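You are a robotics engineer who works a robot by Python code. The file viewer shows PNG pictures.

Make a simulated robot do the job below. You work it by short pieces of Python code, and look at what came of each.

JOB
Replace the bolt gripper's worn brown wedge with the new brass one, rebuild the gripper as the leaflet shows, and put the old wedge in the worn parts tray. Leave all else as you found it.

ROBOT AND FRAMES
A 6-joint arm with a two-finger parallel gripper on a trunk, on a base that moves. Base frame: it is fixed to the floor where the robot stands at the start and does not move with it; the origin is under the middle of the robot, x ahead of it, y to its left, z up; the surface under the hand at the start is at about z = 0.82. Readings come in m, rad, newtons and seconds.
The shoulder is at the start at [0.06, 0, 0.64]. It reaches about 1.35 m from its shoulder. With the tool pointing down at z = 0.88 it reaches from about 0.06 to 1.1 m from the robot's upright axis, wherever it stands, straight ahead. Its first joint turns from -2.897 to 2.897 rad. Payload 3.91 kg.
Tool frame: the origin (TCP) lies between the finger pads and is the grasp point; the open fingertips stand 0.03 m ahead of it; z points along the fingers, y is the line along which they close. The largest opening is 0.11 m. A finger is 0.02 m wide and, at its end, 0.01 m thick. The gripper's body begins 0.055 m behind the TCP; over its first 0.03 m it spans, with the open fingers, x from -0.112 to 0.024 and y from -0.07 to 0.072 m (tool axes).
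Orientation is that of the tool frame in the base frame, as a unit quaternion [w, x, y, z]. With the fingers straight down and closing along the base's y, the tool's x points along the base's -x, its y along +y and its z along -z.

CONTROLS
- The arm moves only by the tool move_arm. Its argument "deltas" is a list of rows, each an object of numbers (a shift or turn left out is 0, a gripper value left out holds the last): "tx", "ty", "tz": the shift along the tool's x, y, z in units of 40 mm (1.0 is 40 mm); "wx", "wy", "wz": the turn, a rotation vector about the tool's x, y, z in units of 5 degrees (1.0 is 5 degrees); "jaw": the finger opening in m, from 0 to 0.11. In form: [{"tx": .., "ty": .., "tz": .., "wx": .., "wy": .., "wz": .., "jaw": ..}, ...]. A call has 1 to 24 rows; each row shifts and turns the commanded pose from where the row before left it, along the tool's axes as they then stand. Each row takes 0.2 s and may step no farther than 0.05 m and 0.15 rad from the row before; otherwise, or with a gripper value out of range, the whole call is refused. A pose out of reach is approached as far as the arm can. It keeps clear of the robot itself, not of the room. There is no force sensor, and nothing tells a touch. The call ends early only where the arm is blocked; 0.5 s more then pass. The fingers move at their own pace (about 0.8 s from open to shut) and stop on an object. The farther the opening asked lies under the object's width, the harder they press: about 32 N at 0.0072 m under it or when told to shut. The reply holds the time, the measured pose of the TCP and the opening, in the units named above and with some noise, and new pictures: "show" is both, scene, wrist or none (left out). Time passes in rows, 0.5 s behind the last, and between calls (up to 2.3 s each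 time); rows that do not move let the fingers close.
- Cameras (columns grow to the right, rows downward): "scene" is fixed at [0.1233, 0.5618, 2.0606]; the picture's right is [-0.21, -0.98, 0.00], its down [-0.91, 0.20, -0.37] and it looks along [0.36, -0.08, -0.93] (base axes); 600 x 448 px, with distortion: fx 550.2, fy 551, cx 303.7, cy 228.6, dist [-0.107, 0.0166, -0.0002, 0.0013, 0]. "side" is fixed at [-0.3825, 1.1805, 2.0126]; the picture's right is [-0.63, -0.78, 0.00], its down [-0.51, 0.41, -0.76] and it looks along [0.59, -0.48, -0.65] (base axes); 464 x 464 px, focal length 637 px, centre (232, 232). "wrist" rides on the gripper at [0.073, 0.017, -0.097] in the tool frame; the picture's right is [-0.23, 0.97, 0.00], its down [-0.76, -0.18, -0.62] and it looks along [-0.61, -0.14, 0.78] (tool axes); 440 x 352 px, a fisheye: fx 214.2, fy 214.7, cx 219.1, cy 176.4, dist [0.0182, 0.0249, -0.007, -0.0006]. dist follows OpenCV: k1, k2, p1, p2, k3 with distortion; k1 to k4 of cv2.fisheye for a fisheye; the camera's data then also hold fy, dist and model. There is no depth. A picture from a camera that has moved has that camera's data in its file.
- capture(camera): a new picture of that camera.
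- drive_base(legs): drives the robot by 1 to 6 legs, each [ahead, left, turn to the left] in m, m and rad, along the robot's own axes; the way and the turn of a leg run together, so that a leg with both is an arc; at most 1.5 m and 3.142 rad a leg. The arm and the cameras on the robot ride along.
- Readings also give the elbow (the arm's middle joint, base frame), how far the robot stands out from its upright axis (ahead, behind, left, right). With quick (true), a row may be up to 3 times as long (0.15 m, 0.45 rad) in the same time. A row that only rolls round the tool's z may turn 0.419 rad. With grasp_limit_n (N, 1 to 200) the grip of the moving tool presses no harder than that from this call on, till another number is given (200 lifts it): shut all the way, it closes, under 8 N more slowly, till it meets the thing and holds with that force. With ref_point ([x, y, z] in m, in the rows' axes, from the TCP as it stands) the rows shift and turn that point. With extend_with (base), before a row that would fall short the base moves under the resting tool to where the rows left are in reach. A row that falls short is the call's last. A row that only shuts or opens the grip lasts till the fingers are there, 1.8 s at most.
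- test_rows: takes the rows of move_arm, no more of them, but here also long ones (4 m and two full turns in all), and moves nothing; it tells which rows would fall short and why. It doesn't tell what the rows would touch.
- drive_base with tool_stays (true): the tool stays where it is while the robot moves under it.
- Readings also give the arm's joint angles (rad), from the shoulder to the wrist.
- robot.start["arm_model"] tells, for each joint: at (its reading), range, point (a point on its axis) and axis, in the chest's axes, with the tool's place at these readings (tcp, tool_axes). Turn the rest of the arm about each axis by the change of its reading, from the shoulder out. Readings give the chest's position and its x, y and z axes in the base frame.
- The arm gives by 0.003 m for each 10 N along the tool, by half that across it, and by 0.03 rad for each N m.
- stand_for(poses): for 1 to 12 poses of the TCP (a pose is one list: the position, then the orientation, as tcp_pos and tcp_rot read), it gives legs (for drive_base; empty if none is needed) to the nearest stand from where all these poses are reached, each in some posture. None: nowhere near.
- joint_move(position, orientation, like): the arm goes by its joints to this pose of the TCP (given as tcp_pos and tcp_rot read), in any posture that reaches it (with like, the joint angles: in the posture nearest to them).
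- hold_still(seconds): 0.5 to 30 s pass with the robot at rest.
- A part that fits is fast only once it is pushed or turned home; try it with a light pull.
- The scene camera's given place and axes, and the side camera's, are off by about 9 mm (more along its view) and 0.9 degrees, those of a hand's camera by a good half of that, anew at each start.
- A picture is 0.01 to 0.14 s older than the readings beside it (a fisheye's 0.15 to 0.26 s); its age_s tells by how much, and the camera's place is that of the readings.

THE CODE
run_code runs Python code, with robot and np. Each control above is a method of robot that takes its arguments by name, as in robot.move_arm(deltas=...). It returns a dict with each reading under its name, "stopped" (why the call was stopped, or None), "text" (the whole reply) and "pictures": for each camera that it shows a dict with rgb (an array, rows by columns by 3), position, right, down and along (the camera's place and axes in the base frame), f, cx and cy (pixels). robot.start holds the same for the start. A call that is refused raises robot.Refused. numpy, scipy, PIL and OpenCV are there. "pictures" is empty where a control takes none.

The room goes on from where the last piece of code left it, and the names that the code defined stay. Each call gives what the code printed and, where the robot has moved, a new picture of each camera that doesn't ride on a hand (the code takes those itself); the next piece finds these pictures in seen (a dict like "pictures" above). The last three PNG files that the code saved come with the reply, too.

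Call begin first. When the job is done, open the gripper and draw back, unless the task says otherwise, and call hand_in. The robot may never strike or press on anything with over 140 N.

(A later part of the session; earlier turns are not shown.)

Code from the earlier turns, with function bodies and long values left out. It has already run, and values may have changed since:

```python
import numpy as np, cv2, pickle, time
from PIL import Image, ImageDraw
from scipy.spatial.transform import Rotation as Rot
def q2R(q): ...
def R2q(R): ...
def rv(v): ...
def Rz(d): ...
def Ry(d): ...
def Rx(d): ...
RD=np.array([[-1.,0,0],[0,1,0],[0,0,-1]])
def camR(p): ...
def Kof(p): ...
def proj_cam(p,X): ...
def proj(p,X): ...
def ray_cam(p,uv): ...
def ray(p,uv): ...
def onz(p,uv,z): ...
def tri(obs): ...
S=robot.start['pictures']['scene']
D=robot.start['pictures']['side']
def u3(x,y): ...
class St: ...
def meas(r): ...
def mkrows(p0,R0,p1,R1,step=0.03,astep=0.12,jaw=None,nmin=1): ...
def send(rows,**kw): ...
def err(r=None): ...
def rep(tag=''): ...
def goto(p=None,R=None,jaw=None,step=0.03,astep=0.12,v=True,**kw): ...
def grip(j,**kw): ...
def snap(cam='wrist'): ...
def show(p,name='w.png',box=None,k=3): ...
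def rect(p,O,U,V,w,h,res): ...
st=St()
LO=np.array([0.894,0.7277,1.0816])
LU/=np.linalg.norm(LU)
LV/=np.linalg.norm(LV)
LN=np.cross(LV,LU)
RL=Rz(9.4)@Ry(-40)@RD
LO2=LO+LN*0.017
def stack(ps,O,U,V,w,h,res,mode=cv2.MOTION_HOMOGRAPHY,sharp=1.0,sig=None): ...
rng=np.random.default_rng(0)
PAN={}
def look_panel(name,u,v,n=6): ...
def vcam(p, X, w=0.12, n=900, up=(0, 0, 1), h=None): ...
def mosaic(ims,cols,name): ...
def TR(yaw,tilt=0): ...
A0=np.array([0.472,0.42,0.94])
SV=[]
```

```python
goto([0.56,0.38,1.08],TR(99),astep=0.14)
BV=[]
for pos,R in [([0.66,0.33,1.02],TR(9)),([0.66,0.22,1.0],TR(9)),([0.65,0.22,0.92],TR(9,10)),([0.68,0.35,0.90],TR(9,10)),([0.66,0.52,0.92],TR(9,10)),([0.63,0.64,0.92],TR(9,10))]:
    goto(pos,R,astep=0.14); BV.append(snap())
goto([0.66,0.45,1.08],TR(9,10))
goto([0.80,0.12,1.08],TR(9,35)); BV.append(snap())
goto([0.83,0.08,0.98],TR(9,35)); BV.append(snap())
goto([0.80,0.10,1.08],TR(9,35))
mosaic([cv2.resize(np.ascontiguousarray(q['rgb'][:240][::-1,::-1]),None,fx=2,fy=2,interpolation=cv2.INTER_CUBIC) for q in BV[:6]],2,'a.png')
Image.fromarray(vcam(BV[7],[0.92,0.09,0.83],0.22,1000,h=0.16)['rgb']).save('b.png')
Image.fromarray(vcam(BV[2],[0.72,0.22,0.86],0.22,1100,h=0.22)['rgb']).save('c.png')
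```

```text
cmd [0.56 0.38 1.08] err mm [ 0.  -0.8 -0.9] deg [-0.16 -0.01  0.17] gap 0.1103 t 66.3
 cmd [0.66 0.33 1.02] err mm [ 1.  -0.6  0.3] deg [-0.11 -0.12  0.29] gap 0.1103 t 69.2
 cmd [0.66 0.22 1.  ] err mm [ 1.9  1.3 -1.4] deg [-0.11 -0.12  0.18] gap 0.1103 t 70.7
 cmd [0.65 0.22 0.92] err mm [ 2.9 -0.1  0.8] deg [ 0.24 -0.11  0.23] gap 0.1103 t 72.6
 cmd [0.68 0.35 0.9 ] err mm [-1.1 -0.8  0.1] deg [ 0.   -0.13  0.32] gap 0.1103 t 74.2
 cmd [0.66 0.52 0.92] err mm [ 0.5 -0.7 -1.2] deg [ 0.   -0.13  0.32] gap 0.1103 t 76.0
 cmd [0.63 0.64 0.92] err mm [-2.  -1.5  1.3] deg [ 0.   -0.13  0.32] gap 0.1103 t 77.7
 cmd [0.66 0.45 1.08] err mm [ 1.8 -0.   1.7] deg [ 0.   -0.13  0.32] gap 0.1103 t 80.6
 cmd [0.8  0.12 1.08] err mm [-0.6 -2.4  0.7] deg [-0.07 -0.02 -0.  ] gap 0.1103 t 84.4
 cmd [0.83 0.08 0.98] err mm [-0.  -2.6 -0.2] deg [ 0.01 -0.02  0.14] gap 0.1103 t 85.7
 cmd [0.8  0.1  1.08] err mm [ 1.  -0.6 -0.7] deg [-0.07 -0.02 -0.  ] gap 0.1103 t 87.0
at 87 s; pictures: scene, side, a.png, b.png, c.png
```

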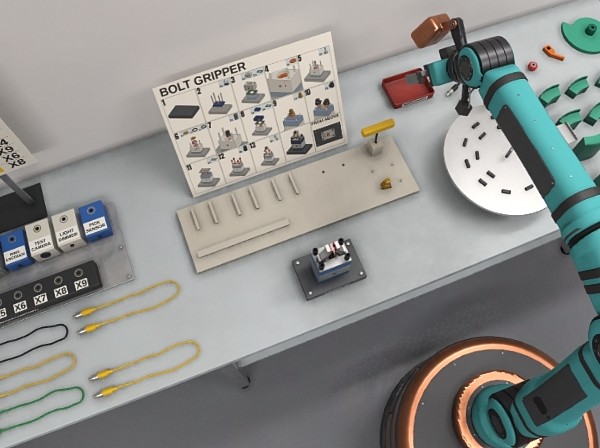

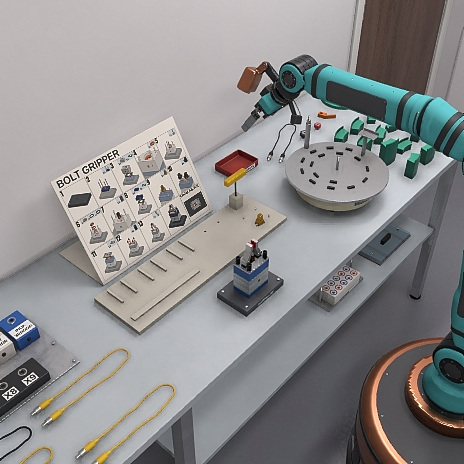

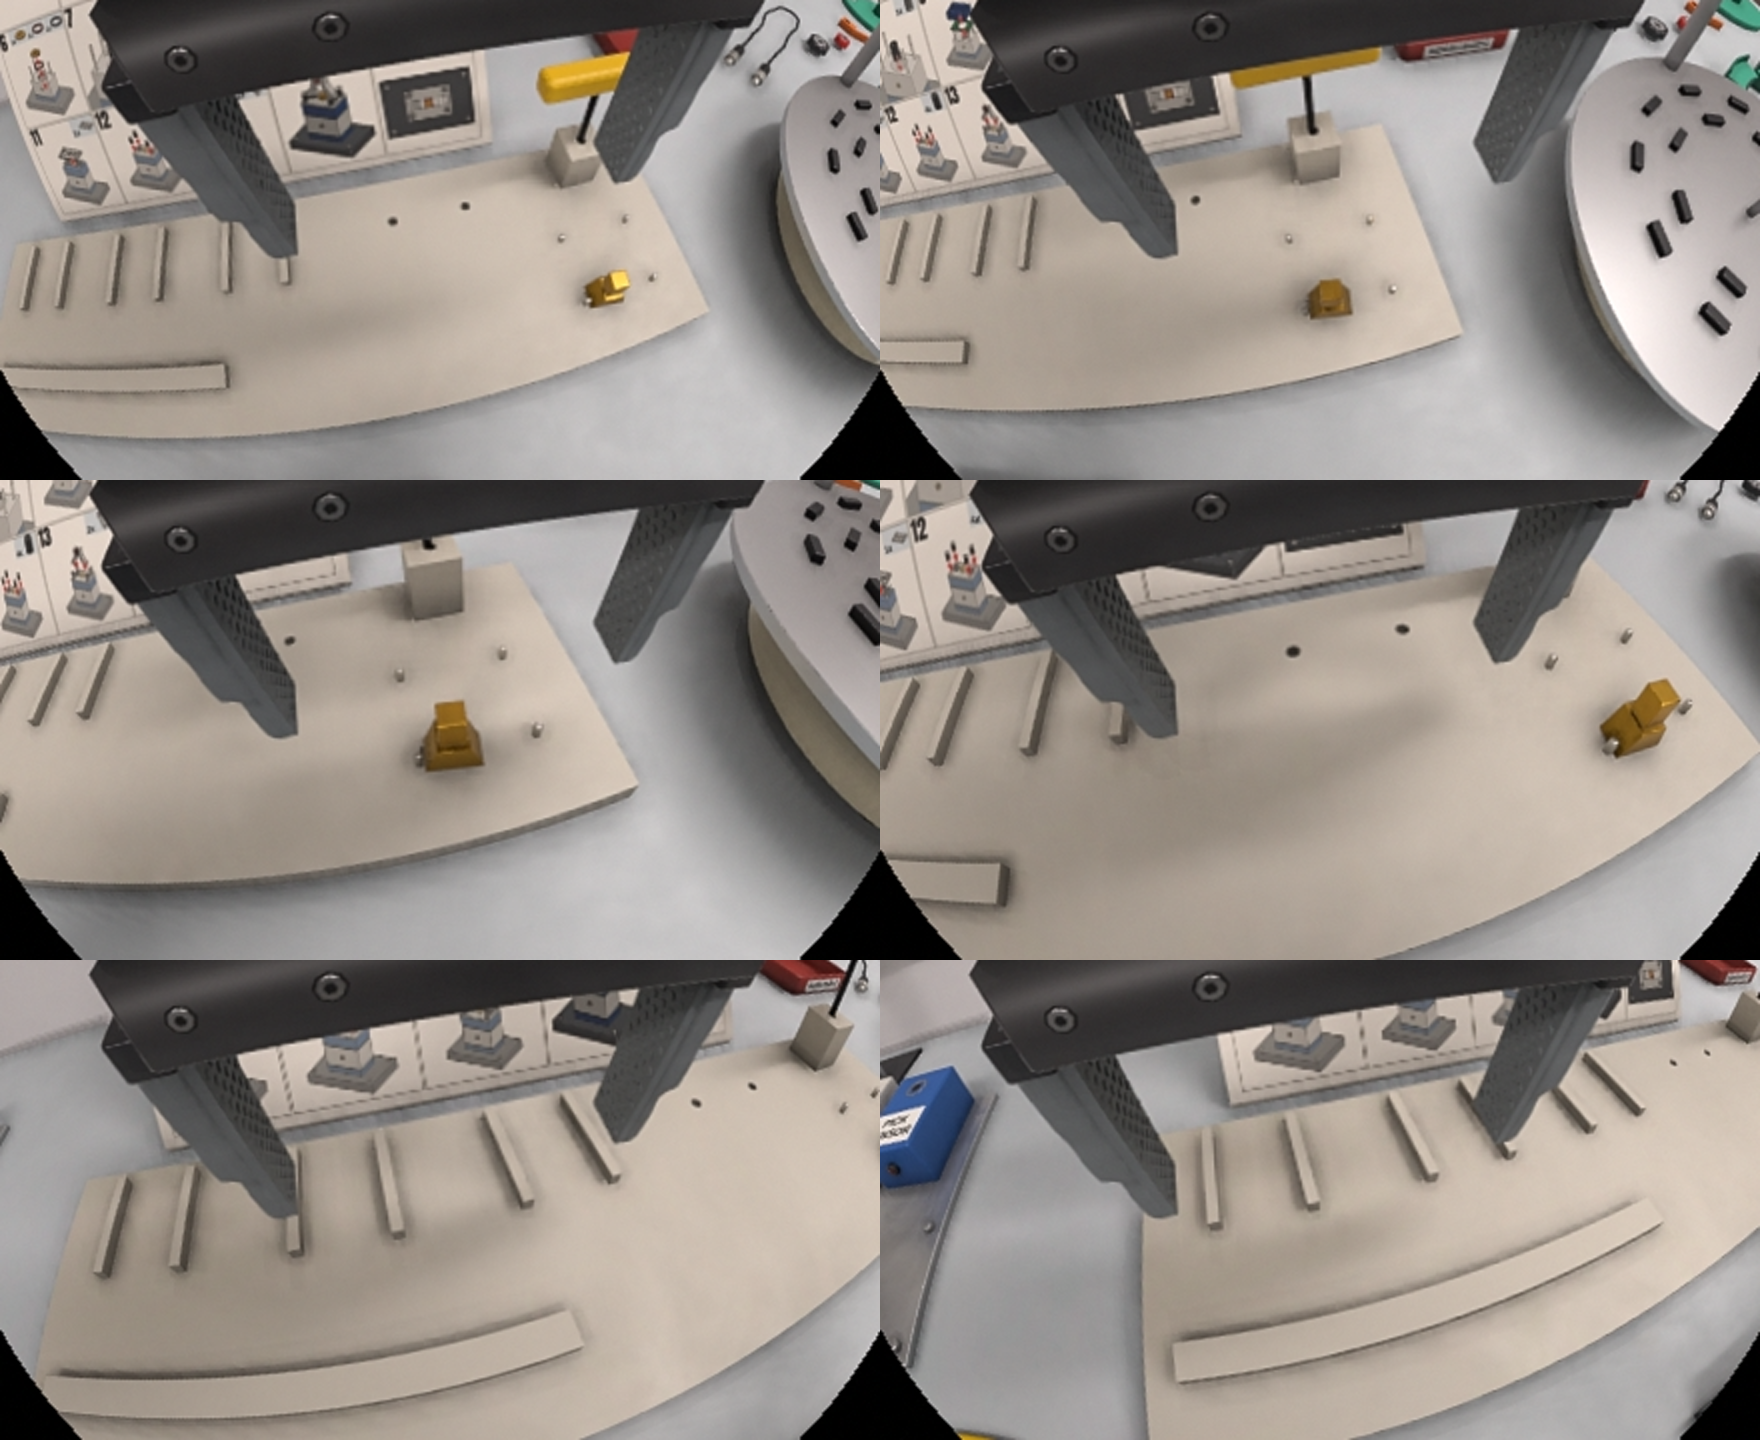

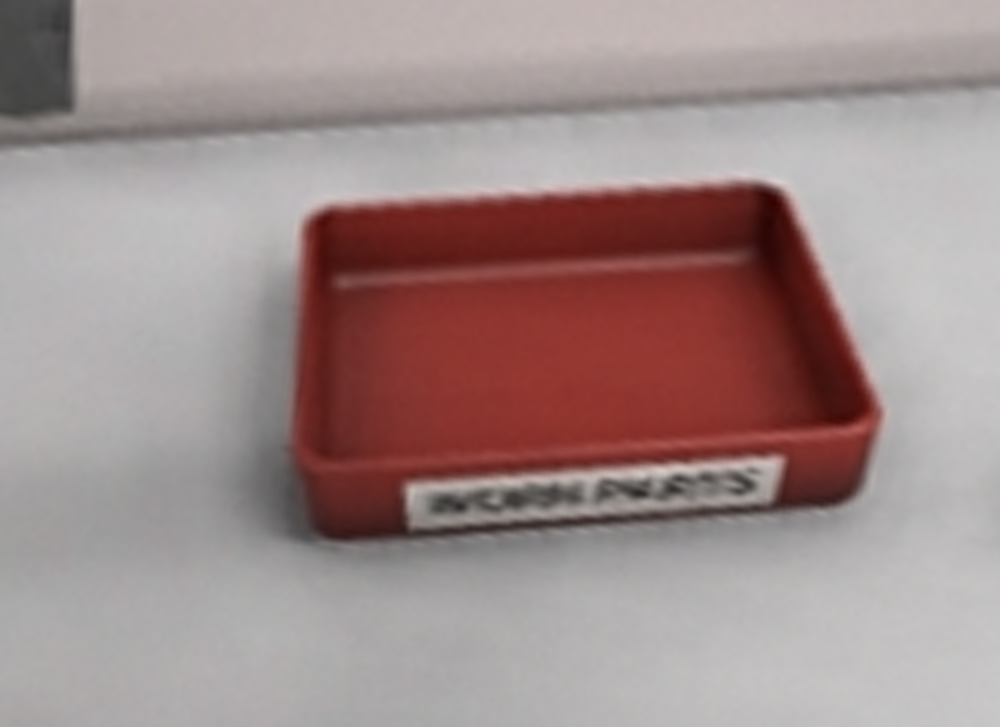

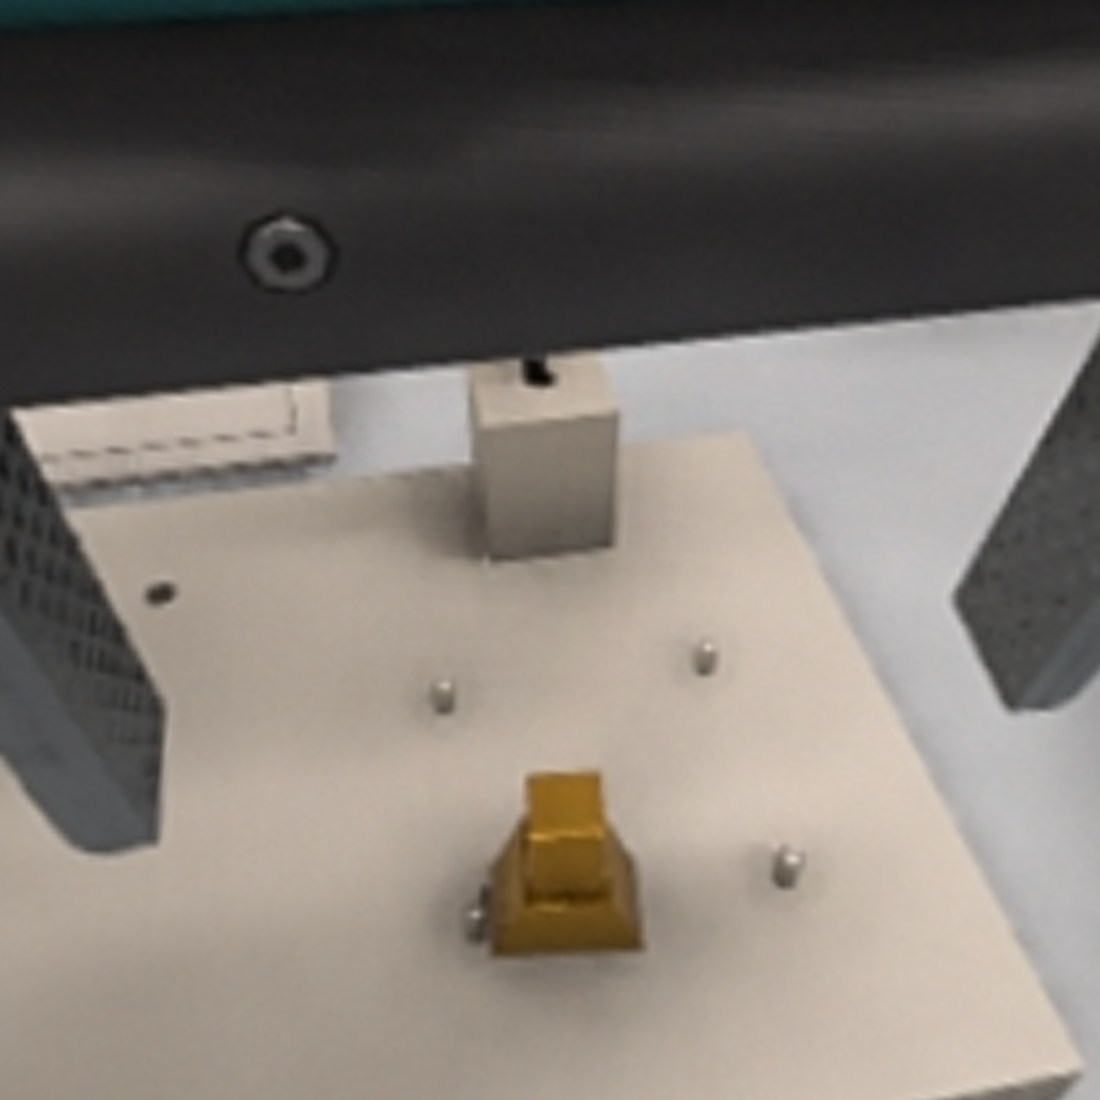

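```python
for k in ['11','13','15','9','7']:
    u,v,ps=PAN[k]; res=0.0002
    ims=[cv2.GaussianBlur(cv2.cvtColor(rect(q,LO2+LU*(u-0.04)+LV*(v-0.035),LU,LV,0.09,0.07,res),cv2.COLOR_RGB2GRAY).astype(np.float32),(0,0),2) for q in ps]
    for q,g in zip(ps,ims):
        M=np.eye(2,3,dtype=np.float32); sh,_=cv2.phaseCorrelate(ims[0],g); M[:,2]=sh
        cc,M=cv2.findTransformECC(ims[0],g,M,cv2.MOTION_TRANSLATION,(3,60,1e-6),None,1)
        e=(q['meas'][0]-q['cmd'][0])*1000
        pm,Rm=q['meas']
        print(k,np.round(M[:,2]*res*1000,2),'cmd err uv n',np.round([e@LU,e@LV,e@LN],2),'cam in tool',Rm.T@(q['position']-pm),q['age_s'])
```

```text
11 [-0. -0.] cmd err uv n [1.   0.02 2.56] cam in tool [ 0.0698  0.0184 -0.0977] 0.208
11 [-1.69 -1.04] cmd err uv n [-0.79 -0.88  0.65] cam in tool [ 0.0726  0.0184 -0.0981] 0.194
11 [ 2.41 -0.9 ] cmd err uv n [ 0.25 -0.11  1.53] cam in tool [ 0.0706  0.0178 -0.1001] 0.196
11 [ 0.47 -0.89] cmd err uv n [-0.69  0.27  2.38] cam in tool [ 0.0713  0.017  -0.0966] 0.183
11 [-0.59 -0.39] cmd err uv n [-0.71 -0.96  0.71] cam in tool [ 0.0712  0.0183 -0.0967] 0.202
11 [ 1.88 -4.31] cmd err uv n [-1.55  0.24  2.78] cam in tool [ 0.0705  0.017  -0.0983] 0.188
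13 [-0.  0.] cmd err uv n [-2.46  0.1   1.64] cam in tool [ 0.0721  0.0182 -0.0972] 0.195
13 [-3.15  0.68] cmd err uv n [-1.72  0.02  1.26] cam in tool [ 0.0715  0.0157 -0.0964] 0.198
13 [-2.78  0.38] cmd err uv n [-1.5  -0.56  1.3 ] cam in tool [ 0.0712  0.0164 -0.0976] 0.183
13 [-4.81 -1.94] cmd err uv n [-1.26 -1.3   1.3 ] cam in tool [ 0.0711  0.0166 -0.0971] 0.186
13 [-3.94 -0.68] cmd err uv n [ 0.37 -0.43  0.78] cam in tool [ 0.0713  0.0181 -0.0962] 0.189
13 [-4.85  0.56] cmd err uv n [-2.41  0.07  0.78] cam in tool [ 0.072   0.0165 -0.098 ] 0.192
15 [ 0. -0.] cmd err uv n [ 0.57 -0.07  0.63] cam in tool [ 0.0719  0.0181 -0.0975] 0.215
15 [2.88 3.55] cmd err uv n [ 0.54 -1.93 -0.13] cam in tool [ 0.0735  0.0166 -0.0982] 0.2
15 [-0.82 -0.29] cmd err uv n [1.4  0.9  0.09] cam in tool [ 0.0717  0.0181 -0.0989] 0.203
15 [ 0.13 -0.74] cmd err uv n [ 0.22 -1.84  1.47] cam in tool [ 0.0728  0.018  -0.0968] 0.205
15 [-0.56  0.82] cmd err uv n [-0.1  -1.12  0.02] cam in tool [ 0.0706  0.0169 -0.0986] 0.191
15 [ 1.26 -2.82] cmd err uv n [-0.52 -1.62  0.2 ] cam in tool [ 0.0705  0.0188 -0.0964] 0.21
9 [ 0. -0.] cmd err uv n [-0.51  0.62 -0.27] cam in tool [ 0.0696  0.0184 -0.0981] 0.182
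9 [0.78 2.99] cmd err uv n [-0.35  0.58  1.41] cam in tool [ 0.072   0.0181 -0.0972] 0.185
9 [-1.23  3.7 ] cmd err uv n [-0.03 -0.19  0.5 ] cam in tool [ 0.0728  0.0181 -0.0973] 0.187
9 [0.52 3.78] cmd err uv n [-0.11 -0.54  0.63] cam in tool [ 0.0728  0.0181 -0.0973] 0.188
9 [-0.98  5.68] cmd err uv n [-0.48  0.87  0.18] cam in tool [ 0.0719  0.0189 -0.0987] 0.208
9 [2.03 2.78] cmd err uv n [-0.97  0.66  0.84] cam in tool [ 0.0712  0.0158 -0.096 ] 0.21
9 [0.36 5.4 ] cmd err uv n [-1.65  0.09  1.62] cam in tool [ 0.0723  0.0162 -0.0971] 0.212
9 [3.27 1.84] cmd err uv n [-1.8   0.81 -0.28] cam in tool [ 0.0704  0.0155 -0.0988] 0.182
7 [-0.  0.] cmd err uv n [-4.17 -1.25  1.87] cam in tool [ 0.0721  0.0164 -0.096 ] 0.206
7 [0.99 1.03] cmd err uv n [-2.3   0.05  0.2 ] cam in tool [ 0.0719  0.0171 -0.0972] 0.209
7 [5.72 1.61] cmd err uv n [-1.49  0.97  0.69] cam in tool [ 0.071   0.0169 -0.0984] 0.195
7 [ 3.99 -2.6 ] cmd err uv n [-0.87  0.39 -0.46] cam in tool [ 0.0717  0.0172 -0.0982] 0.197
7 [4.08 0.62] cmd err uv n [-1.21  0.43  0.49] cam in tool [ 0.0715  0.0173 -0.0963] 0.183
at 87 s; pictures: none, as the robot has not moved
```

```python
def snap(cam='wrist',wait=0.8):
    if wait: st.last=robot.hold_still(seconds=wait)
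    r=robot.capture(camera=cam); p=r['pictures'][cam]
    p['cmd']=(st.p.copy(),st.R.copy()); p['meas']=meas(st.last); p['gap']=st.last['finger_gap']; p['q']=st.last['joint angles']
    st.pics.append(p); p['id']=len(st.pics)-1
    return p
goto([0.74,0.40,1.10],RL)
u,v=0.25,0.172; ps=[]; 
for i in range(16):
    j=rng.uniform(-0.008,0.008,2)
    r=goto(LO2+LU*(u+j[0]+0.008)+LV*(v-0.04+j[1])+LN*0.065,RL,v=False,step=0.025)
    q=snap(); q['m0']=meas(r); ps.append(q)
res=0.0002
ims=[cv2.GaussianBlur(cv2.cvtColor(rect(q,LO2+LU*(u-0.04)+LV*(v-0.035),LU,LV,0.09,0.07,res),cv2.COLOR_RGB2GRAY).astype(np.float32),(0,0),2) for q in ps]
T=[]
for q,g in zip(ps,ims):
    M=np.eye(2,3,dtype=np.float32); sh,_=cv2.phaseCorrelate(ims[0],g); M[:,2]=sh
    cc,M=cv2.findTransformECC(ims[0],g,M,cv2.MOTION_TRANSLATION,(3,60,1e-6),None,1)
    e=(q['meas'][0]-q['cmd'][0])*1000; e0=(q['m0'][0]-q['cmd'][0])*1000
    pm,Rm=q['meas']; Rc=q['cmd'][1].T@camR(q)
    if len(T)==0: Rc0=Rc
    T.append(np.r_[M[:,2]*res*1000,e@LU,e@LV,e@LN,e0@LU,e0@LV,e0@LN,np.degrees(Rot.from_matrix(Rc@Rc0.T).as_rotvec())])
    print(np.round(T[-1],2),Rm.T@(q['position']-pm),q['q'])
T=np.array(T); print(T.mean(0),T.std(0))
goto(st.p+LN*0.08)
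```

```text
cmd [0.74 0.4  1.1 ] err mm [-0.2 -0.7 -1.6] deg [0.02 0.11 0.25] gap 0.1103 t 90.2
[ 0.    0.    3.23  1.35 -0.6   3.41  1.33 -0.44 -0.   -0.   -0.  ] [ 0.0726  0.0179 -0.0993] [-0.613, 0.248, 0.0, 1.487, -0.396, 0.796, 0.634]
[ 0.23 -1.3   1.33  1.09  0.22  1.22  1.22  0.25  0.05 -0.02  0.09] [ 0.0702  0.0168 -0.0972] [-0.611, 0.255, 0.0, 1.464, -0.387, 0.81, 0.621]
[ 0.24 -0.26  2.13  1.67 -0.12  2.11  1.63  0.02  0.12 -0.1   0.07] [ 0.0708  0.0172 -0.0977] [-0.611, 0.246, 0.0, 1.489, -0.393, 0.794, 0.63]
[-0.24  0.23  1.89  0.66 -0.12  2.02  0.74 -0.38  0.05 -0.05  0.13] [ 0.0717  0.0175 -0.0976] [-0.6, 0.248, 0.0, 1.471, -0.38, 0.805, 0.611]
[ 0.56  0.93  2.45  0.31 -0.51  2.34  0.44 -0.49  0.15 -0.    0.11] [ 0.0722  0.017  -0.098 ] [-0.604, 0.25, 0.0, 1.47, -0.384, 0.806, 0.614]
[-0.6   0.25  2.42 -0.9  -0.    2.32 -1.08  0.08  0.07 -0.14  0.06] [ 0.0729  0.0175 -0.0972] [-0.609, 0.25, 0.0, 1.478, -0.389, 0.801, 0.625]
[ 0.09  0.02  2.87  0.93  0.56  2.87  1.02  0.51  0.1  -0.04  0.07] [ 0.0715  0.018  -0.0978] [-0.613, 0.25, 0.0, 1.477, -0.393, 0.803, 0.628]
[ 0.96 -1.56  2.48  1.08 -0.49  2.48  1.16 -0.54  0.06 -0.09  0.15] [ 0.0695  0.0167 -0.099 ] [-0.607, 0.246, 0.0, 1.485, -0.391, 0.796, 0.625]
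[ 0.59  0.36  2.21  2.37  1.09  2.35  2.46  0.83  0.08 -0.08  0.06] [ 0.0703  0.0166 -0.0964] [-0.62, 0.253, 0.0, 1.471, -0.396, 0.806, 0.635]
[-0.01  1.    2.95  0.22 -0.17  2.63  0.42 -0.22  0.06 -0.01  0.13] [ 0.0726  0.0174 -0.0975] [-0.602, 0.243, 0.0, 1.492, -0.387, 0.791, 0.62]
[-0.83 -0.27  1.65  0.62 -1.65  2.07  0.47 -1.72  0.05 -0.07  0.04] [ 0.0718  0.0178 -0.0981] [-0.621, 0.257, 0.0, 1.473, -0.398, 0.805, 0.641]
[-1.5  -0.82 -0.07  1.55  0.04 -0.02  1.53  0.41  0.09 -0.03  0.02] [ 0.0693  0.0184 -0.0968] [-0.604, 0.244, 0.0, 1.491, -0.389, 0.792, 0.623]
[ 0.08 -0.19  2.07  1.2  -0.39  2.22  1.15 -0.68  0.2  -0.08  0.16] [ 0.0714  0.0193 -0.0981] [-0.621, 0.253, 0.0, 1.48, -0.4, 0.801, 0.642]
[-1.05 -0.44  0.23 -0.21 -0.98  0.18 -0.32 -0.57  0.16 -0.1   0.06] [ 0.0713  0.0182 -0.0985] [-0.606, 0.246, 0.0, 1.482, -0.387, 0.798, 0.62]
[ 0.13  0.33  0.93 -2.76 -0.04  0.91 -2.89  0.14  0.1   0.06  0.11] [ 0.073   0.0177 -0.0972] [-0.611, 0.258, 0.0, 1.45, -0.384, 0.819, 0.616]
[ 0.61  1.51  1.42 -0.72  1.38  1.4  -0.58  1.41  0.18 -0.11  0.12] [ 0.0724  0.0178 -0.0961] [-0.607, 0.244, 0.0, 1.485, -0.389, 0.798, 0.623]
[-0.0461 -0.0131  1.8865  0.5286 -0.1117  1.9071  0.5428 -0.0867  0.0959 -0.0535  0.0853] [0.638  0.7774 0.9046 1.1932 0.7079 0.907  1.2339 0.6965 0.0527 0.0514 0.0437]
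 cmd [0.7302 0.4343 1.0406] err mm [-0.42  1.59  1.62] deg [0.09 0.08 0.41] gap 0.1103 t 115.7
at 116 s; pictures: scene, side
```

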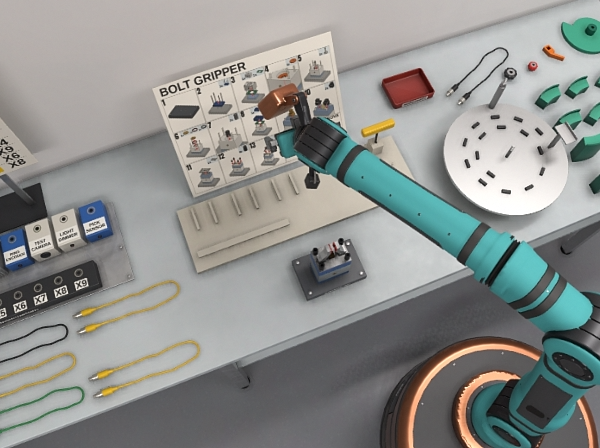

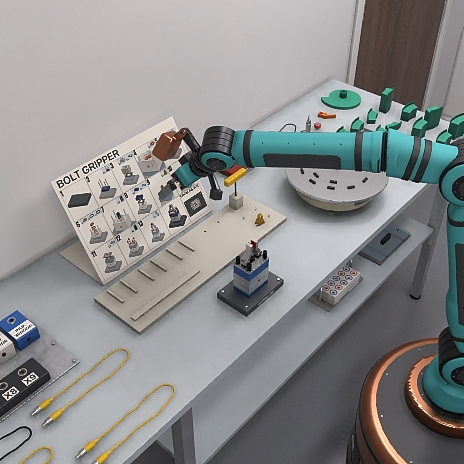

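```python
allp=[q for q in st.pics if 'cmd' in q]
tc=np.mean([q['meas'][1].T@(q['position']-q['meas'][0]) for q in allp],0)
Rtc=Rot.from_matrix([q['meas'][1].T@camR(q) for q in allp]).mean().as_matrix()
print(tc,Rtc)
def withpose(q,pt,Rt,tc_=None,Rtc_=None):
    tc_=tc if tc_ is None else tc_; Rtc_=Rtc if Rtc_ is None else Rtc_
    d=dict(q); d['position']=pt+Rt@tc_; R=Rt@Rtc_; d['right'],d['down'],d['along']=R.T; return d
am=robot.start['arm_model']
def fk(qj):
    R=np.eye(3); t=np.zeros(3)
    for a0,pt,ax,qq in zip(am['at'],am['point'],am['axis'],qj):
        ax=np.array(ax); 
        if np.linalg.norm(ax)<0.5: continue
        Ri=rv(ax/np.linalg.norm(ax)*(qq-a0)); pt=np.array(pt)
        t=t+R@(pt-Ri@pt); R=R@Ri
    Rt=Rot.from_matrix(np.array(am['tool_axes']).T).as_matrix()
    return R@np.array(am['tcp'])+t+np.array([0.062,0.001,0.6385]),R@Rt
def shifts(qs):
    ims=[cv2.GaussianBlur(cv2.cvtColor(rect(q,LO2+LU*(u-0.04)+LV*(v-0.035),LU,LV,0.09,0.07,res),cv2.COLOR_RGB2GRAY).astype(np.float32),(0,0),2) for q in qs]
    o=[]
    for g in ims:
        M=np.eye(2,3,dtype=np.float32); sh,_=cv2.phaseCorrelate(ims[0],g); M[:,2]=sh
        cc,M=cv2.findTransformECC(ims[0],g,M,cv2.MOTION_TRANSLATION,(3,60,1e-6),None,1); o.append(M[:,2]*res*1000)
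    o=np.array(o); return o-o.mean(0)
a=shifts([withpose(q,*q['cmd']) for q in ps]); b=shifts([withpose(q,*fk(q['q'])) for q in ps]); c_=shifts([withpose(q,*q['meas']) for q in ps]); d=shifts(ps)
cm=np.array([[(q['cmd'][0]-LO2)@LU,(q['cmd'][0]-LO2)@LV] for q in ps])*1000
print(np.round(np.c_[a,b,c_,d,np.r_[[[0,0]],np.diff(cm,axis=0)]],2)); print(a.std(0),b.std(0),c_.std(0),d.std(0))
```

```text
[ 0.0716  0.0174 -0.0978] [[-0.227  -0.7618 -0.6068]
 [ 0.9739 -0.1774 -0.1416]
 [ 0.0002 -0.6231  0.7822]]
[[ -0.54  -1.43   0.48  -0.1    0.84  -0.6    0.05   0.01   0.     0.  ]
 [  0.33  -0.83  -0.54   0.64  -0.16  -0.25   0.27  -1.28   0.95  -8.47]
 [ -0.34  -0.53  -0.91  -0.1   -0.04   0.61   0.28  -0.25   1.93   9.12]
 [ -0.1   -0.15   0.62  -0.78  -0.03   0.02  -0.19   0.24   5.26  -8.56]
 [ -0.7    0.43   0.27   0.27  -0.06   0.24   0.6    0.94  -3.06   0.6 ]
 [ -0.99   0.45   0.35   0.49  -0.39  -0.97  -0.55   0.26  -3.65   4.61]
 [ -0.38  -0.36   0.43   0.48   0.7    0.06   0.14   0.04  -1.83  -0.82]
 [ -0.29   0.39   0.56  -1.02   0.35   0.96   1.01  -1.55   4.74   3.16]
 [ -0.52  -0.71  -0.72  -0.83  -0.06   1.14   0.63   0.38  -9.54  -3.25]
 [ -1.08   0.08   0.11  -0.2    0.04  -0.21   0.04   1.01  13.     3.82]
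 [  0.02  -0.32   0.27   1.09  -0.29  -0.23  -0.78  -0.26 -14.6   -1.67]
 [  1.12  -0.23   0.04  -0.1   -0.97   0.74  -1.46  -0.81  15.46   1.5 ]
 [  0.99  -0.63   0.15   0.45   1.02  -0.     0.13  -0.17 -13.32   0.25]
 [  0.86   0.85  -1.    -0.19  -0.92   0.09  -1.    -0.43  11.86  -2.4 ]
 [  0.89   1.55  -0.54   0.33  -0.18  -1.79   0.17   0.34  -6.56  -9.44]
 [  0.74   1.45   0.41  -0.43   0.15   0.18   0.66   1.52   5.15  11.06]]
[0.7055 0.7906] [0.5328 0.5633] [0.5288 0.7023] [0.638  0.7774]
at 116 s; pictures: none, as the robot has not moved
```

```python
goto([0.62,0.40,1.06],TR(9))
goto([0.60,0.33,0.93],TR(9))
FG=[]
for g in [0.11,0.08,0.05,0.03,0.015,0.0]:
    grip(g); FG.append(snap(wait=0.6))
grip(0.06)
def tool_cam(q): return withpose(q,np.zeros(3),np.eye(3))
ims=[]
for q in FG:
    t=tool_cam(q); im=cv2.resize(q['rgb'][95:235,60:380],None,fx=3,fy=3,interpolation=cv2.INTER_CUBIC)
    for sy in (-1,1):
        for sx in (-1,1):
            uv=(proj(t,[sx*0.01,sy*q['gap']/2,0.03])[0]-[60,95]+.5)*3-.5
            cv2.circle(im,(int(round(uv[0])),int(round(uv[1]))),2,(255,0,0),-1)
    ims.append(im)
mosaic(ims,2,'a.png'); print([q['gap'] for q in FG])
```

```text
cmd [0.62 0.4  1.06] err mm [ 1.1 -0.1 -1.4] deg [0.11 0.01 0.4 ] gap 0.1103 t 117.4
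 cmd [0.6  0.33 0.93] err mm [ 0.6  0.2 -1.9] deg [-0.01  0.11  0.4 ] gap 0.1103 t 118.8
grip cmd [0.6  0.33 0.93] err mm [ 0.6  0.1 -1.7] deg [-0.01  0.11  0.4 ] gap 0.1103 t 119.1
grip cmd [0.6  0.33 0.93] err mm [ 2.5 -0.7 -3.8] deg [-0.02  0.23 -0.05] gap 0.0797 t 120.3
grip cmd [0.6  0.33 0.93] err mm [ 2.2 -0.5 -4.2] deg [-0.02  0.23 -0.05] gap 0.0503 t 121.9
grip cmd [0.6  0.33 0.93] err mm [ 2.  -0.4 -3.7] deg [-0.14  0.33 -0.05] gap 0.03 t 123.1
grip cmd [0.6  0.33 0.93] err mm [ 2.5 -0.3 -4.1] deg [-0.22 -0.13  0.06] gap 0.0148 t 124.3
grip cmd [0.6  0.33 0.93] err mm [ 2.2 -0.4 -3.6] deg [ 0.13 -0.22 -0.05] gap 0.0002 t 125.5
grip cmd [0.6  0.33 0.93] err mm [ 2.3 -1.  -4. ] deg [ 0.01 -0.11  0.06] gap 0.0601 t 127.2
[0.1103, 0.0797, 0.0503, 0.03, 0.0148, 0.0002]
at 127 s; pictures: scene, side, a.png
```

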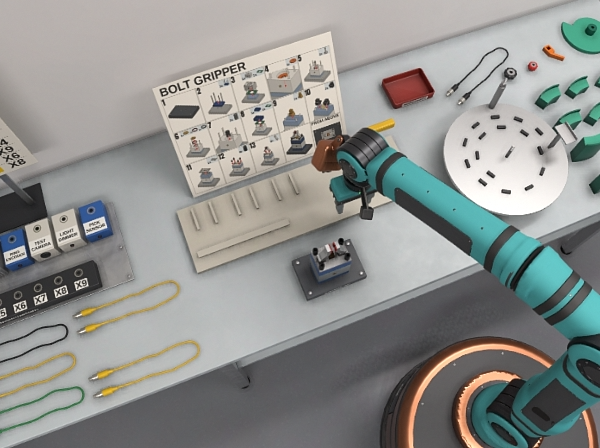

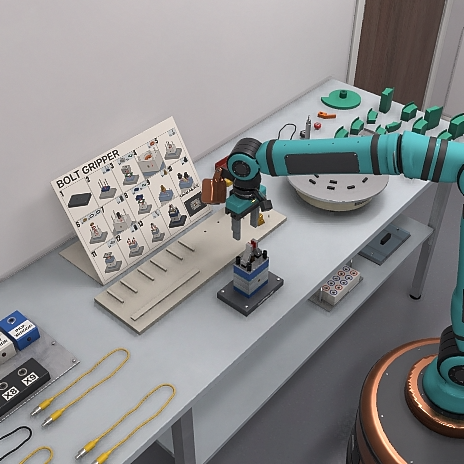

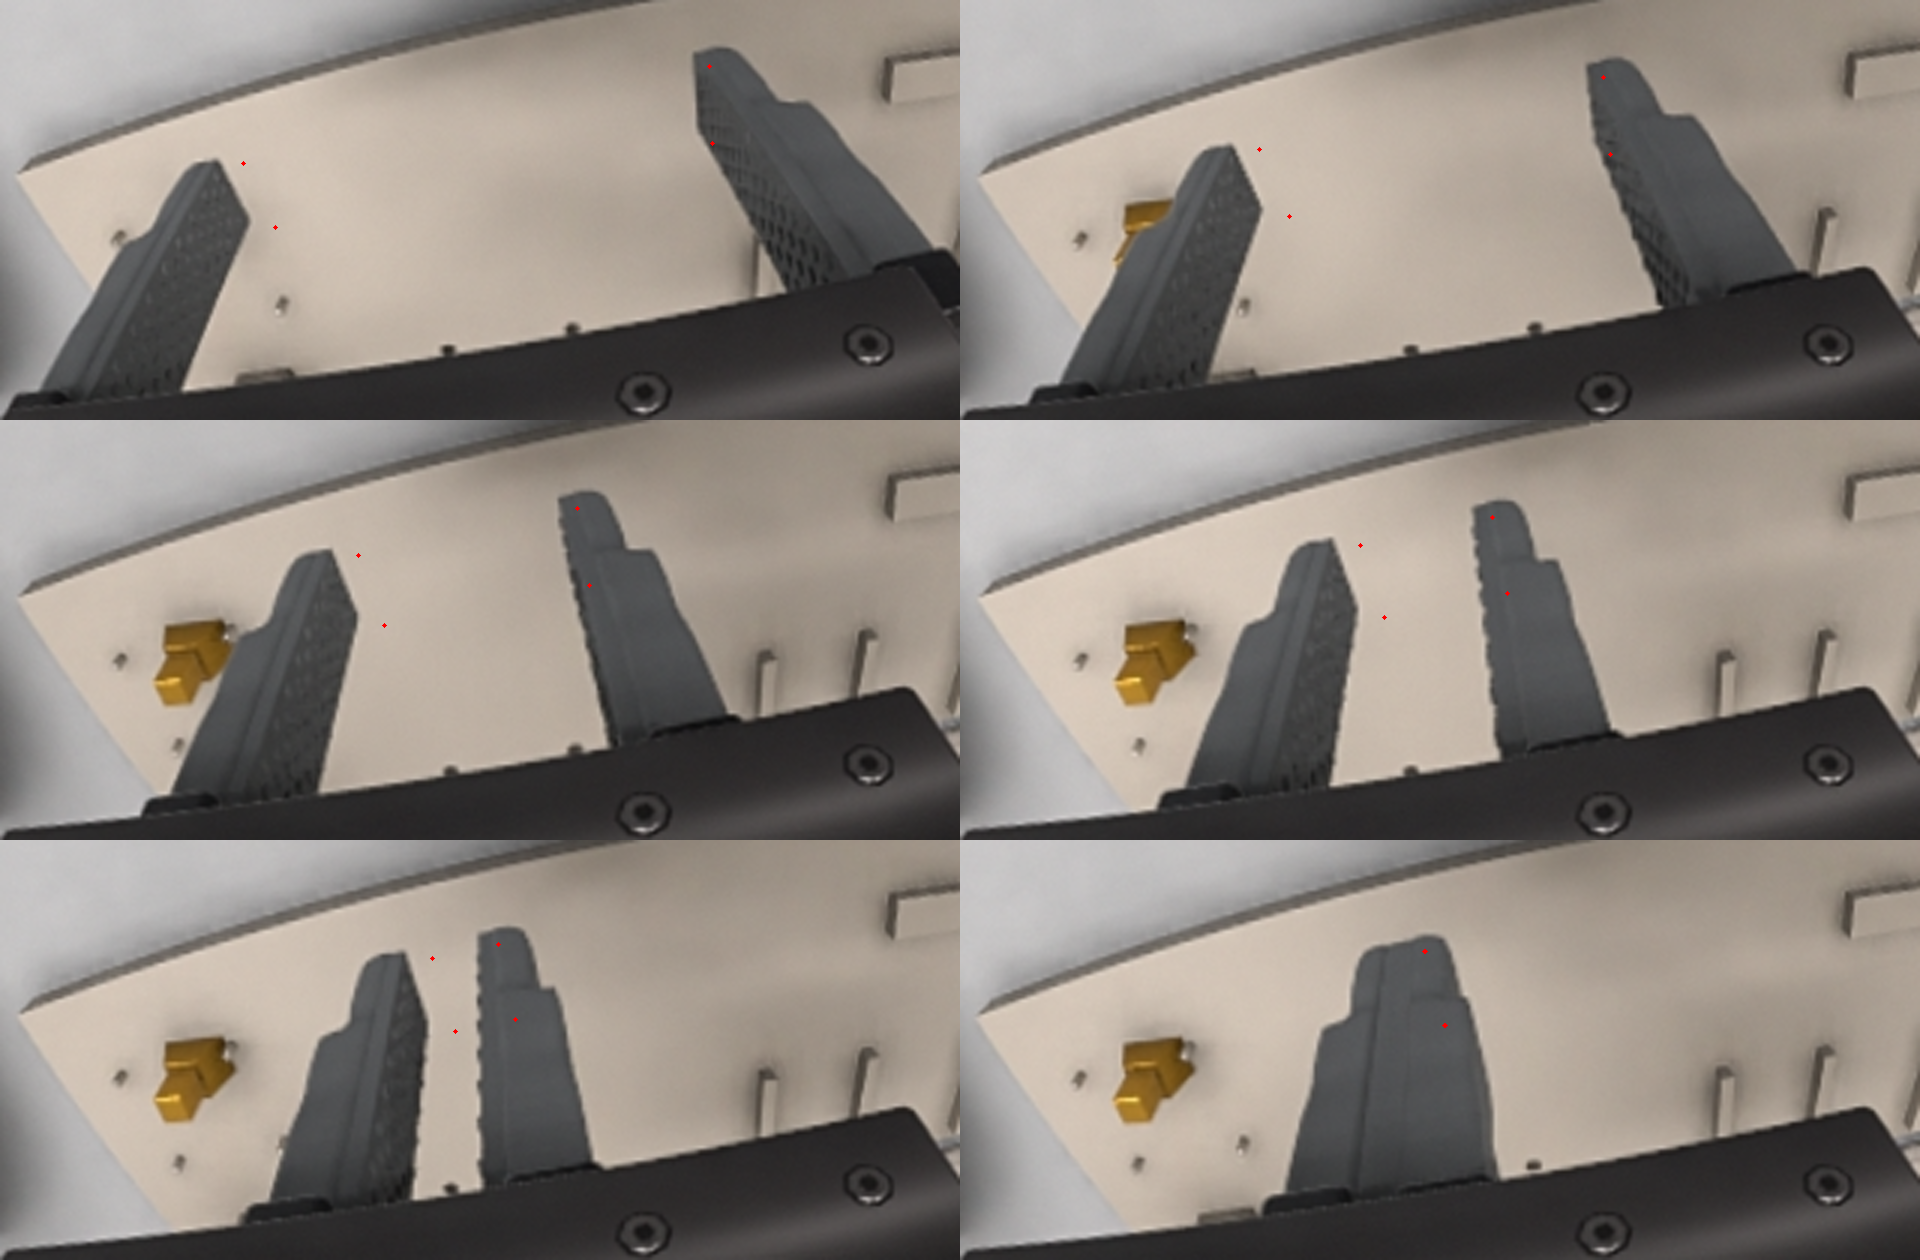

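```python
p0,R0=meas(robot.start)
for a,b in [((1072,378),(708,392)),((1035,452),(700,462)),((1200,650),(905,490))]:
    X,e=tri([(S,u3(*a)),(D,u3(*b))]); print(R0.T@(X-p0),e)
grip(0.11)
goto([0.62,0.40,1.08],TR(9,20))
CV=[]
tgt=LO2+LU*0.21+LV*0.18
poses=[]
for pan,tilt,roll,d,du in [(0,40,0,0.12,0),(0,20,0,0.14,0.03),(0,55,0,0.12,-0.03),(20,45,0,0.13,0),(-20,45,0,0.13,0),(0,45,35,0.13,0),(0,50,70,0.13,0),(0,55,105,0.13,0),(0,55,70,0.18,0.03),(0,45,20,0.18,-0.03),
    (0,45,-35,0.13,0),(0,50,-70,0.13,0),(0,55,-105,0.13,0),(0,60,-140,0.13,0),(0,65,-175,0.13,0),(15,60,-140,0.16,0),(-15,55,-90,0.16,0),(10,45,-45,0.17,0),(0,35,0,0.09,0.05),(0,35,0,0.09,-0.05)]:
    R=Rz(9+pan)@Ry(-tilt)@RD@Rz(roll)
    vd=R@np.array([-0.3,-0.07,0.95]); # view direction
    cam=tgt+LU*du-vd*(d+0.11)/max(0.6,-(vd@LN))*0.95
    pt=cam-R@tc
    # clearance
    pts=np.array([[x,y,z] for x,y,z in [(0,.07,.03),(0,-.07,.03),(-.16,.04,-.05),(-.16,-.04,-.05),(.1,.02,-.08),(0,.08,-.06),(0,-.08,-.06),(0,0,-.25)]])@R.T+pt
    cl=((pts-LO2)@LN).min()
    if cl<0.05: pt=pt+LN*(0.05-cl); pts=pts+LN*(0.05-cl)
    print(pan,tilt,roll,pt,round(cl,3),pts[:,2].min().round(3),pts[-1])
    poses.append((pt,R))
```

```text
[-0.1184  0.0521 -0.1095] [array([0.4, 0.6]), array([-0.5, -0.3])]
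[-0.0977  0.0773 -0.0644] [array([0.5, 0.6]), array([-0.5, -0.3])]
[ 0.0719  0.0225 -0.105 ] [array([2.3, 2. ]), array([-2.2, -0.6])]
grip cmd [0.6  0.33 0.93] err mm [ 0.1 -1.7 -2.9] deg [ 0.01 -0.11  0.06] gap 0.1098 t 127.9
 cmd [0.62 0.4  1.08] err mm [ 4.1 -0.9 -0.9] deg [-0.25  0.11  0.27] gap 0.1098 t 129.7
0 40 0 [0.76   0.4914 1.0218] 0.073 0.999 [0.6013 0.4662 1.2133]
0 20 0 [0.775  0.4661 1.0702] 0.051 1.042 [0.6905 0.4528 1.3051]
0 55 0 [0.7301 0.5174 1.0029] 0.084 0.967 [0.5279 0.4853 1.1463]
20 45 0 [0.7496 0.4605 1.0225] 0.067 1.001 [0.595  0.3748 1.1993]
-20 45 0 [0.7296 0.5224 1.0278] 0.078 1.007 [0.5561 0.5561 1.2046]
0 45 35 [0.7383 0.4886 1.0223] 0.081 0.973 [0.5637 0.461  1.199 ]
0 50 70 [0.7245 0.4889 1.0179] 0.089 0.948 [0.5354 0.4589 1.1786]
0 55 105 [0.7163 0.4885 1.0107] 0.098 0.938 [0.5141 0.4565 1.1541]
0 55 70 [0.6823 0.4667 1.0333] 0.142 0.962 [0.48   0.4346 1.1767]
0 45 20 [0.6946 0.5199 1.0445] 0.13 1.006 [0.52   0.4922 1.2213]
0 45 -35 [0.7437 0.4913 1.0204] 0.076 0.971 [0.5691 0.4637 1.1972]
0 50 -70 [0.7309 0.4893 1.0152] 0.083 0.946 [0.5417 0.4594 1.1759]
0 55 -105 [0.7203 0.4868 1.0088] 0.094 0.936 [0.518  0.4547 1.1522]
0 60 -140 [0.7148 0.4866 0.9988] 0.099 0.895 [0.5009 0.4527 1.1238]
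0 65 -175 [0.713  0.4872 0.9851] 0.095 0.859 [0.4892 0.4517 1.0907]
15 60 -140 [0.6928 0.4306 1.0327] 0.132 0.929 [0.495  0.3425 1.1577]
-15 55 -90 [0.7052 0.5109 1.0169] 0.109 0.942 [0.5016 0.5323 1.1603]
10 45 -45 [0.7091 0.4562 1.0446] 0.113 0.988 [0.542  0.3986 1.2214]
0 35 0 [0.7919 0.4438 1.014 ] 0.044 0.989 [0.6503 0.4214 1.2188]
0 35 0 [0.7756 0.5425 1.0142] 0.044 0.99 [0.634  0.5201 1.219 ]
at 130 s; pictures: scene, side
```

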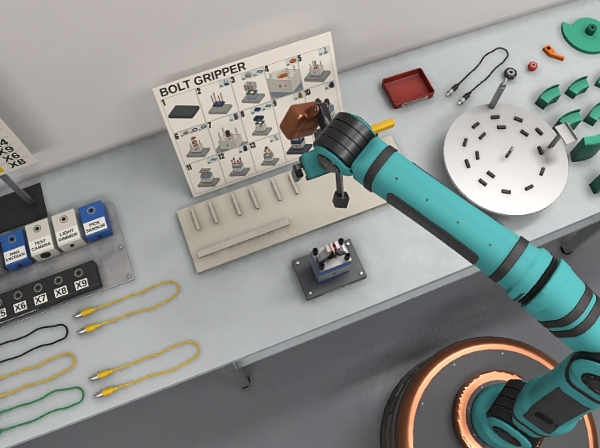

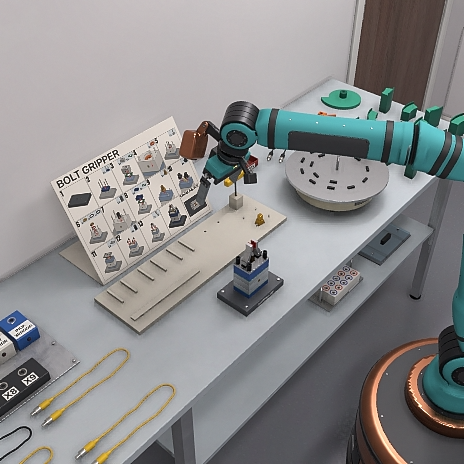

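```python
for i in [0,1,3,4,5,6,8,9,10,11,12,16,17,18,19]:
    pt,R=poses[i]
    rows=mkrows(st.p,st.R,pt,R,0.03,0.12)
    t=robot.test_rows(deltas=rows[:24])
    if i==0: print(t)
    goto(pt,R,v=False); q=snap(); CV.append(q); rep(str(i)); print(q['q'])
goto([0.62,0.42,1.10],TR(9,10))
mosaic([q['rgb'] for q in CV],4,'a.png')
```

```text
{'stopped': None, 'text': 'every row is in reach', 'every row is in reach': '', 'pictures': {}}
0 cmd [0.76   0.4914 1.0218] err mm [-1.17 -2.47  1.11] deg [-0.12  0.21  0.  ] gap 0.1098 t 132.2
[-0.689, 0.237, 0.0, 1.456, -0.44, 0.873, 0.717]
1 cmd [0.775  0.4661 1.0702] err mm [ 0.35 -1.14 -2.36] deg [0.07 0.14 0.45] gap 0.1098 t 134.1
[-0.613, 0.34, 0.0, 1.164, -0.154, 1.321, 0.464]
3 cmd [0.7496 0.4605 1.0225] err mm [ 0.28 -0.81 -1.09] deg [0.07 0.1  0.11] gap 0.1098 t 136.6
[-0.606, 0.15, 0.0, 1.597, -0.12, 0.611, 0.168]
4 cmd [0.7296 0.5224 1.0278] err mm [ 1.27 -2.06 -0.83] deg [0.24 0.09 0.53] gap 0.1098 t 139.2
[-0.805, 0.276, 0.0, 1.419, -0.733, 1.073, 1.229]
5 cmd [0.7383 0.4886 1.0223] err mm [-0.34 -0.34 -0.67] deg [ 0.24 -0.1   0.19] gap 0.1098 t 141.3
[-0.717, 0.188, 0.0, 1.545, -0.56, 0.782, 1.447]
6 cmd [0.7245 0.4889 1.0179] err mm [ 0.07 -0.46 -1.41] deg [0.15 0.31 0.16] gap 0.1098 t 143.7
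[-0.74, 0.159, 0.0, 1.616, -0.696, 0.712, 2.189]
8 cmd [0.6823 0.4667 1.0333] err mm [ 0.74  0.62 -0.94] deg [ 0.13  0.11 -0.03] gap 0.1098 t 145.5
[-0.768, 0.068, 0.0, 1.723, -0.852, 0.674, 2.334]
9 cmd [0.6946 0.5199 1.0445] err mm [ 0.99  0.64 -0.45] deg [-0.06 -0.06  0.17] gap 0.1098 t 148.7
[-0.791, 0.171, 0.0, 1.529, -0.59, 0.85, 1.241]
10 cmd [0.7437 0.4913 1.0204] err mm [-1.57 -0.22 -1.13] deg [-0.13 -0.05  0.35] gap 0.1098 t 151.6
[-0.716, 0.195, 0.0, 1.541, -0.562, 0.778, 0.22]
11 cmd [0.7309 0.4893 1.0152] err mm [-0.96 -1.55 -1.13] deg [-0.17  0.13  0.28] gap 0.1098 t 154.2
[-0.733, 0.166, 0.0, 1.611, -0.693, 0.705, -0.267]
12 cmd [0.7203 0.4868 1.0088] err mm [ 0.19 -0.65 -0.84] deg [0.04 0.19 0.23] gap 0.1098 t 156.7
[-0.749, 0.141, 0.0, 1.682, -0.867, 0.635, -0.707]
16 cmd [0.7052 0.5109 1.0169] err mm [-0.12 -0.4  -0.29] deg [-0.02  0.02  0.42] gap 0.1098 t 158.9
[-0.836, 0.199, 0.0, 1.593, -0.972, 0.923, -0.19]
17 cmd [0.7091 0.4562 1.0446] err mm [0.06 0.24 1.01] deg [0.07 0.19 0.24] gap 0.1098 t 161.4
[-0.675, 0.096, 0.0, 1.618, -0.372, 0.703, -0.248]
18 cmd [0.7919 0.4438 1.014 ] err mm [-0.81 -1.84  0.23] deg [ 0.05 -0.05  0.4 ] gap 0.1098 t 164.4
[-0.604, 0.253, 0.0, 1.433, -0.316, 0.911, 0.564]
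19 cmd [0.7756 0.5425 1.0142] err mm [ 0.01 -2.4   0.02] deg [-0.05 -0.16  0.36] gap 0.1098 t 166.4
[-0.717, 0.337, 0.0, 1.318, -0.374, 0.977, 0.682]
 cmd [0.62 0.42 1.1 ] err mm [ 1.9 -3.6 -0.5] deg [ 0.23 -0.11  0.34] gap 0.1098 t 168.5
at 169 s; pictures: scene, side, a.png
```

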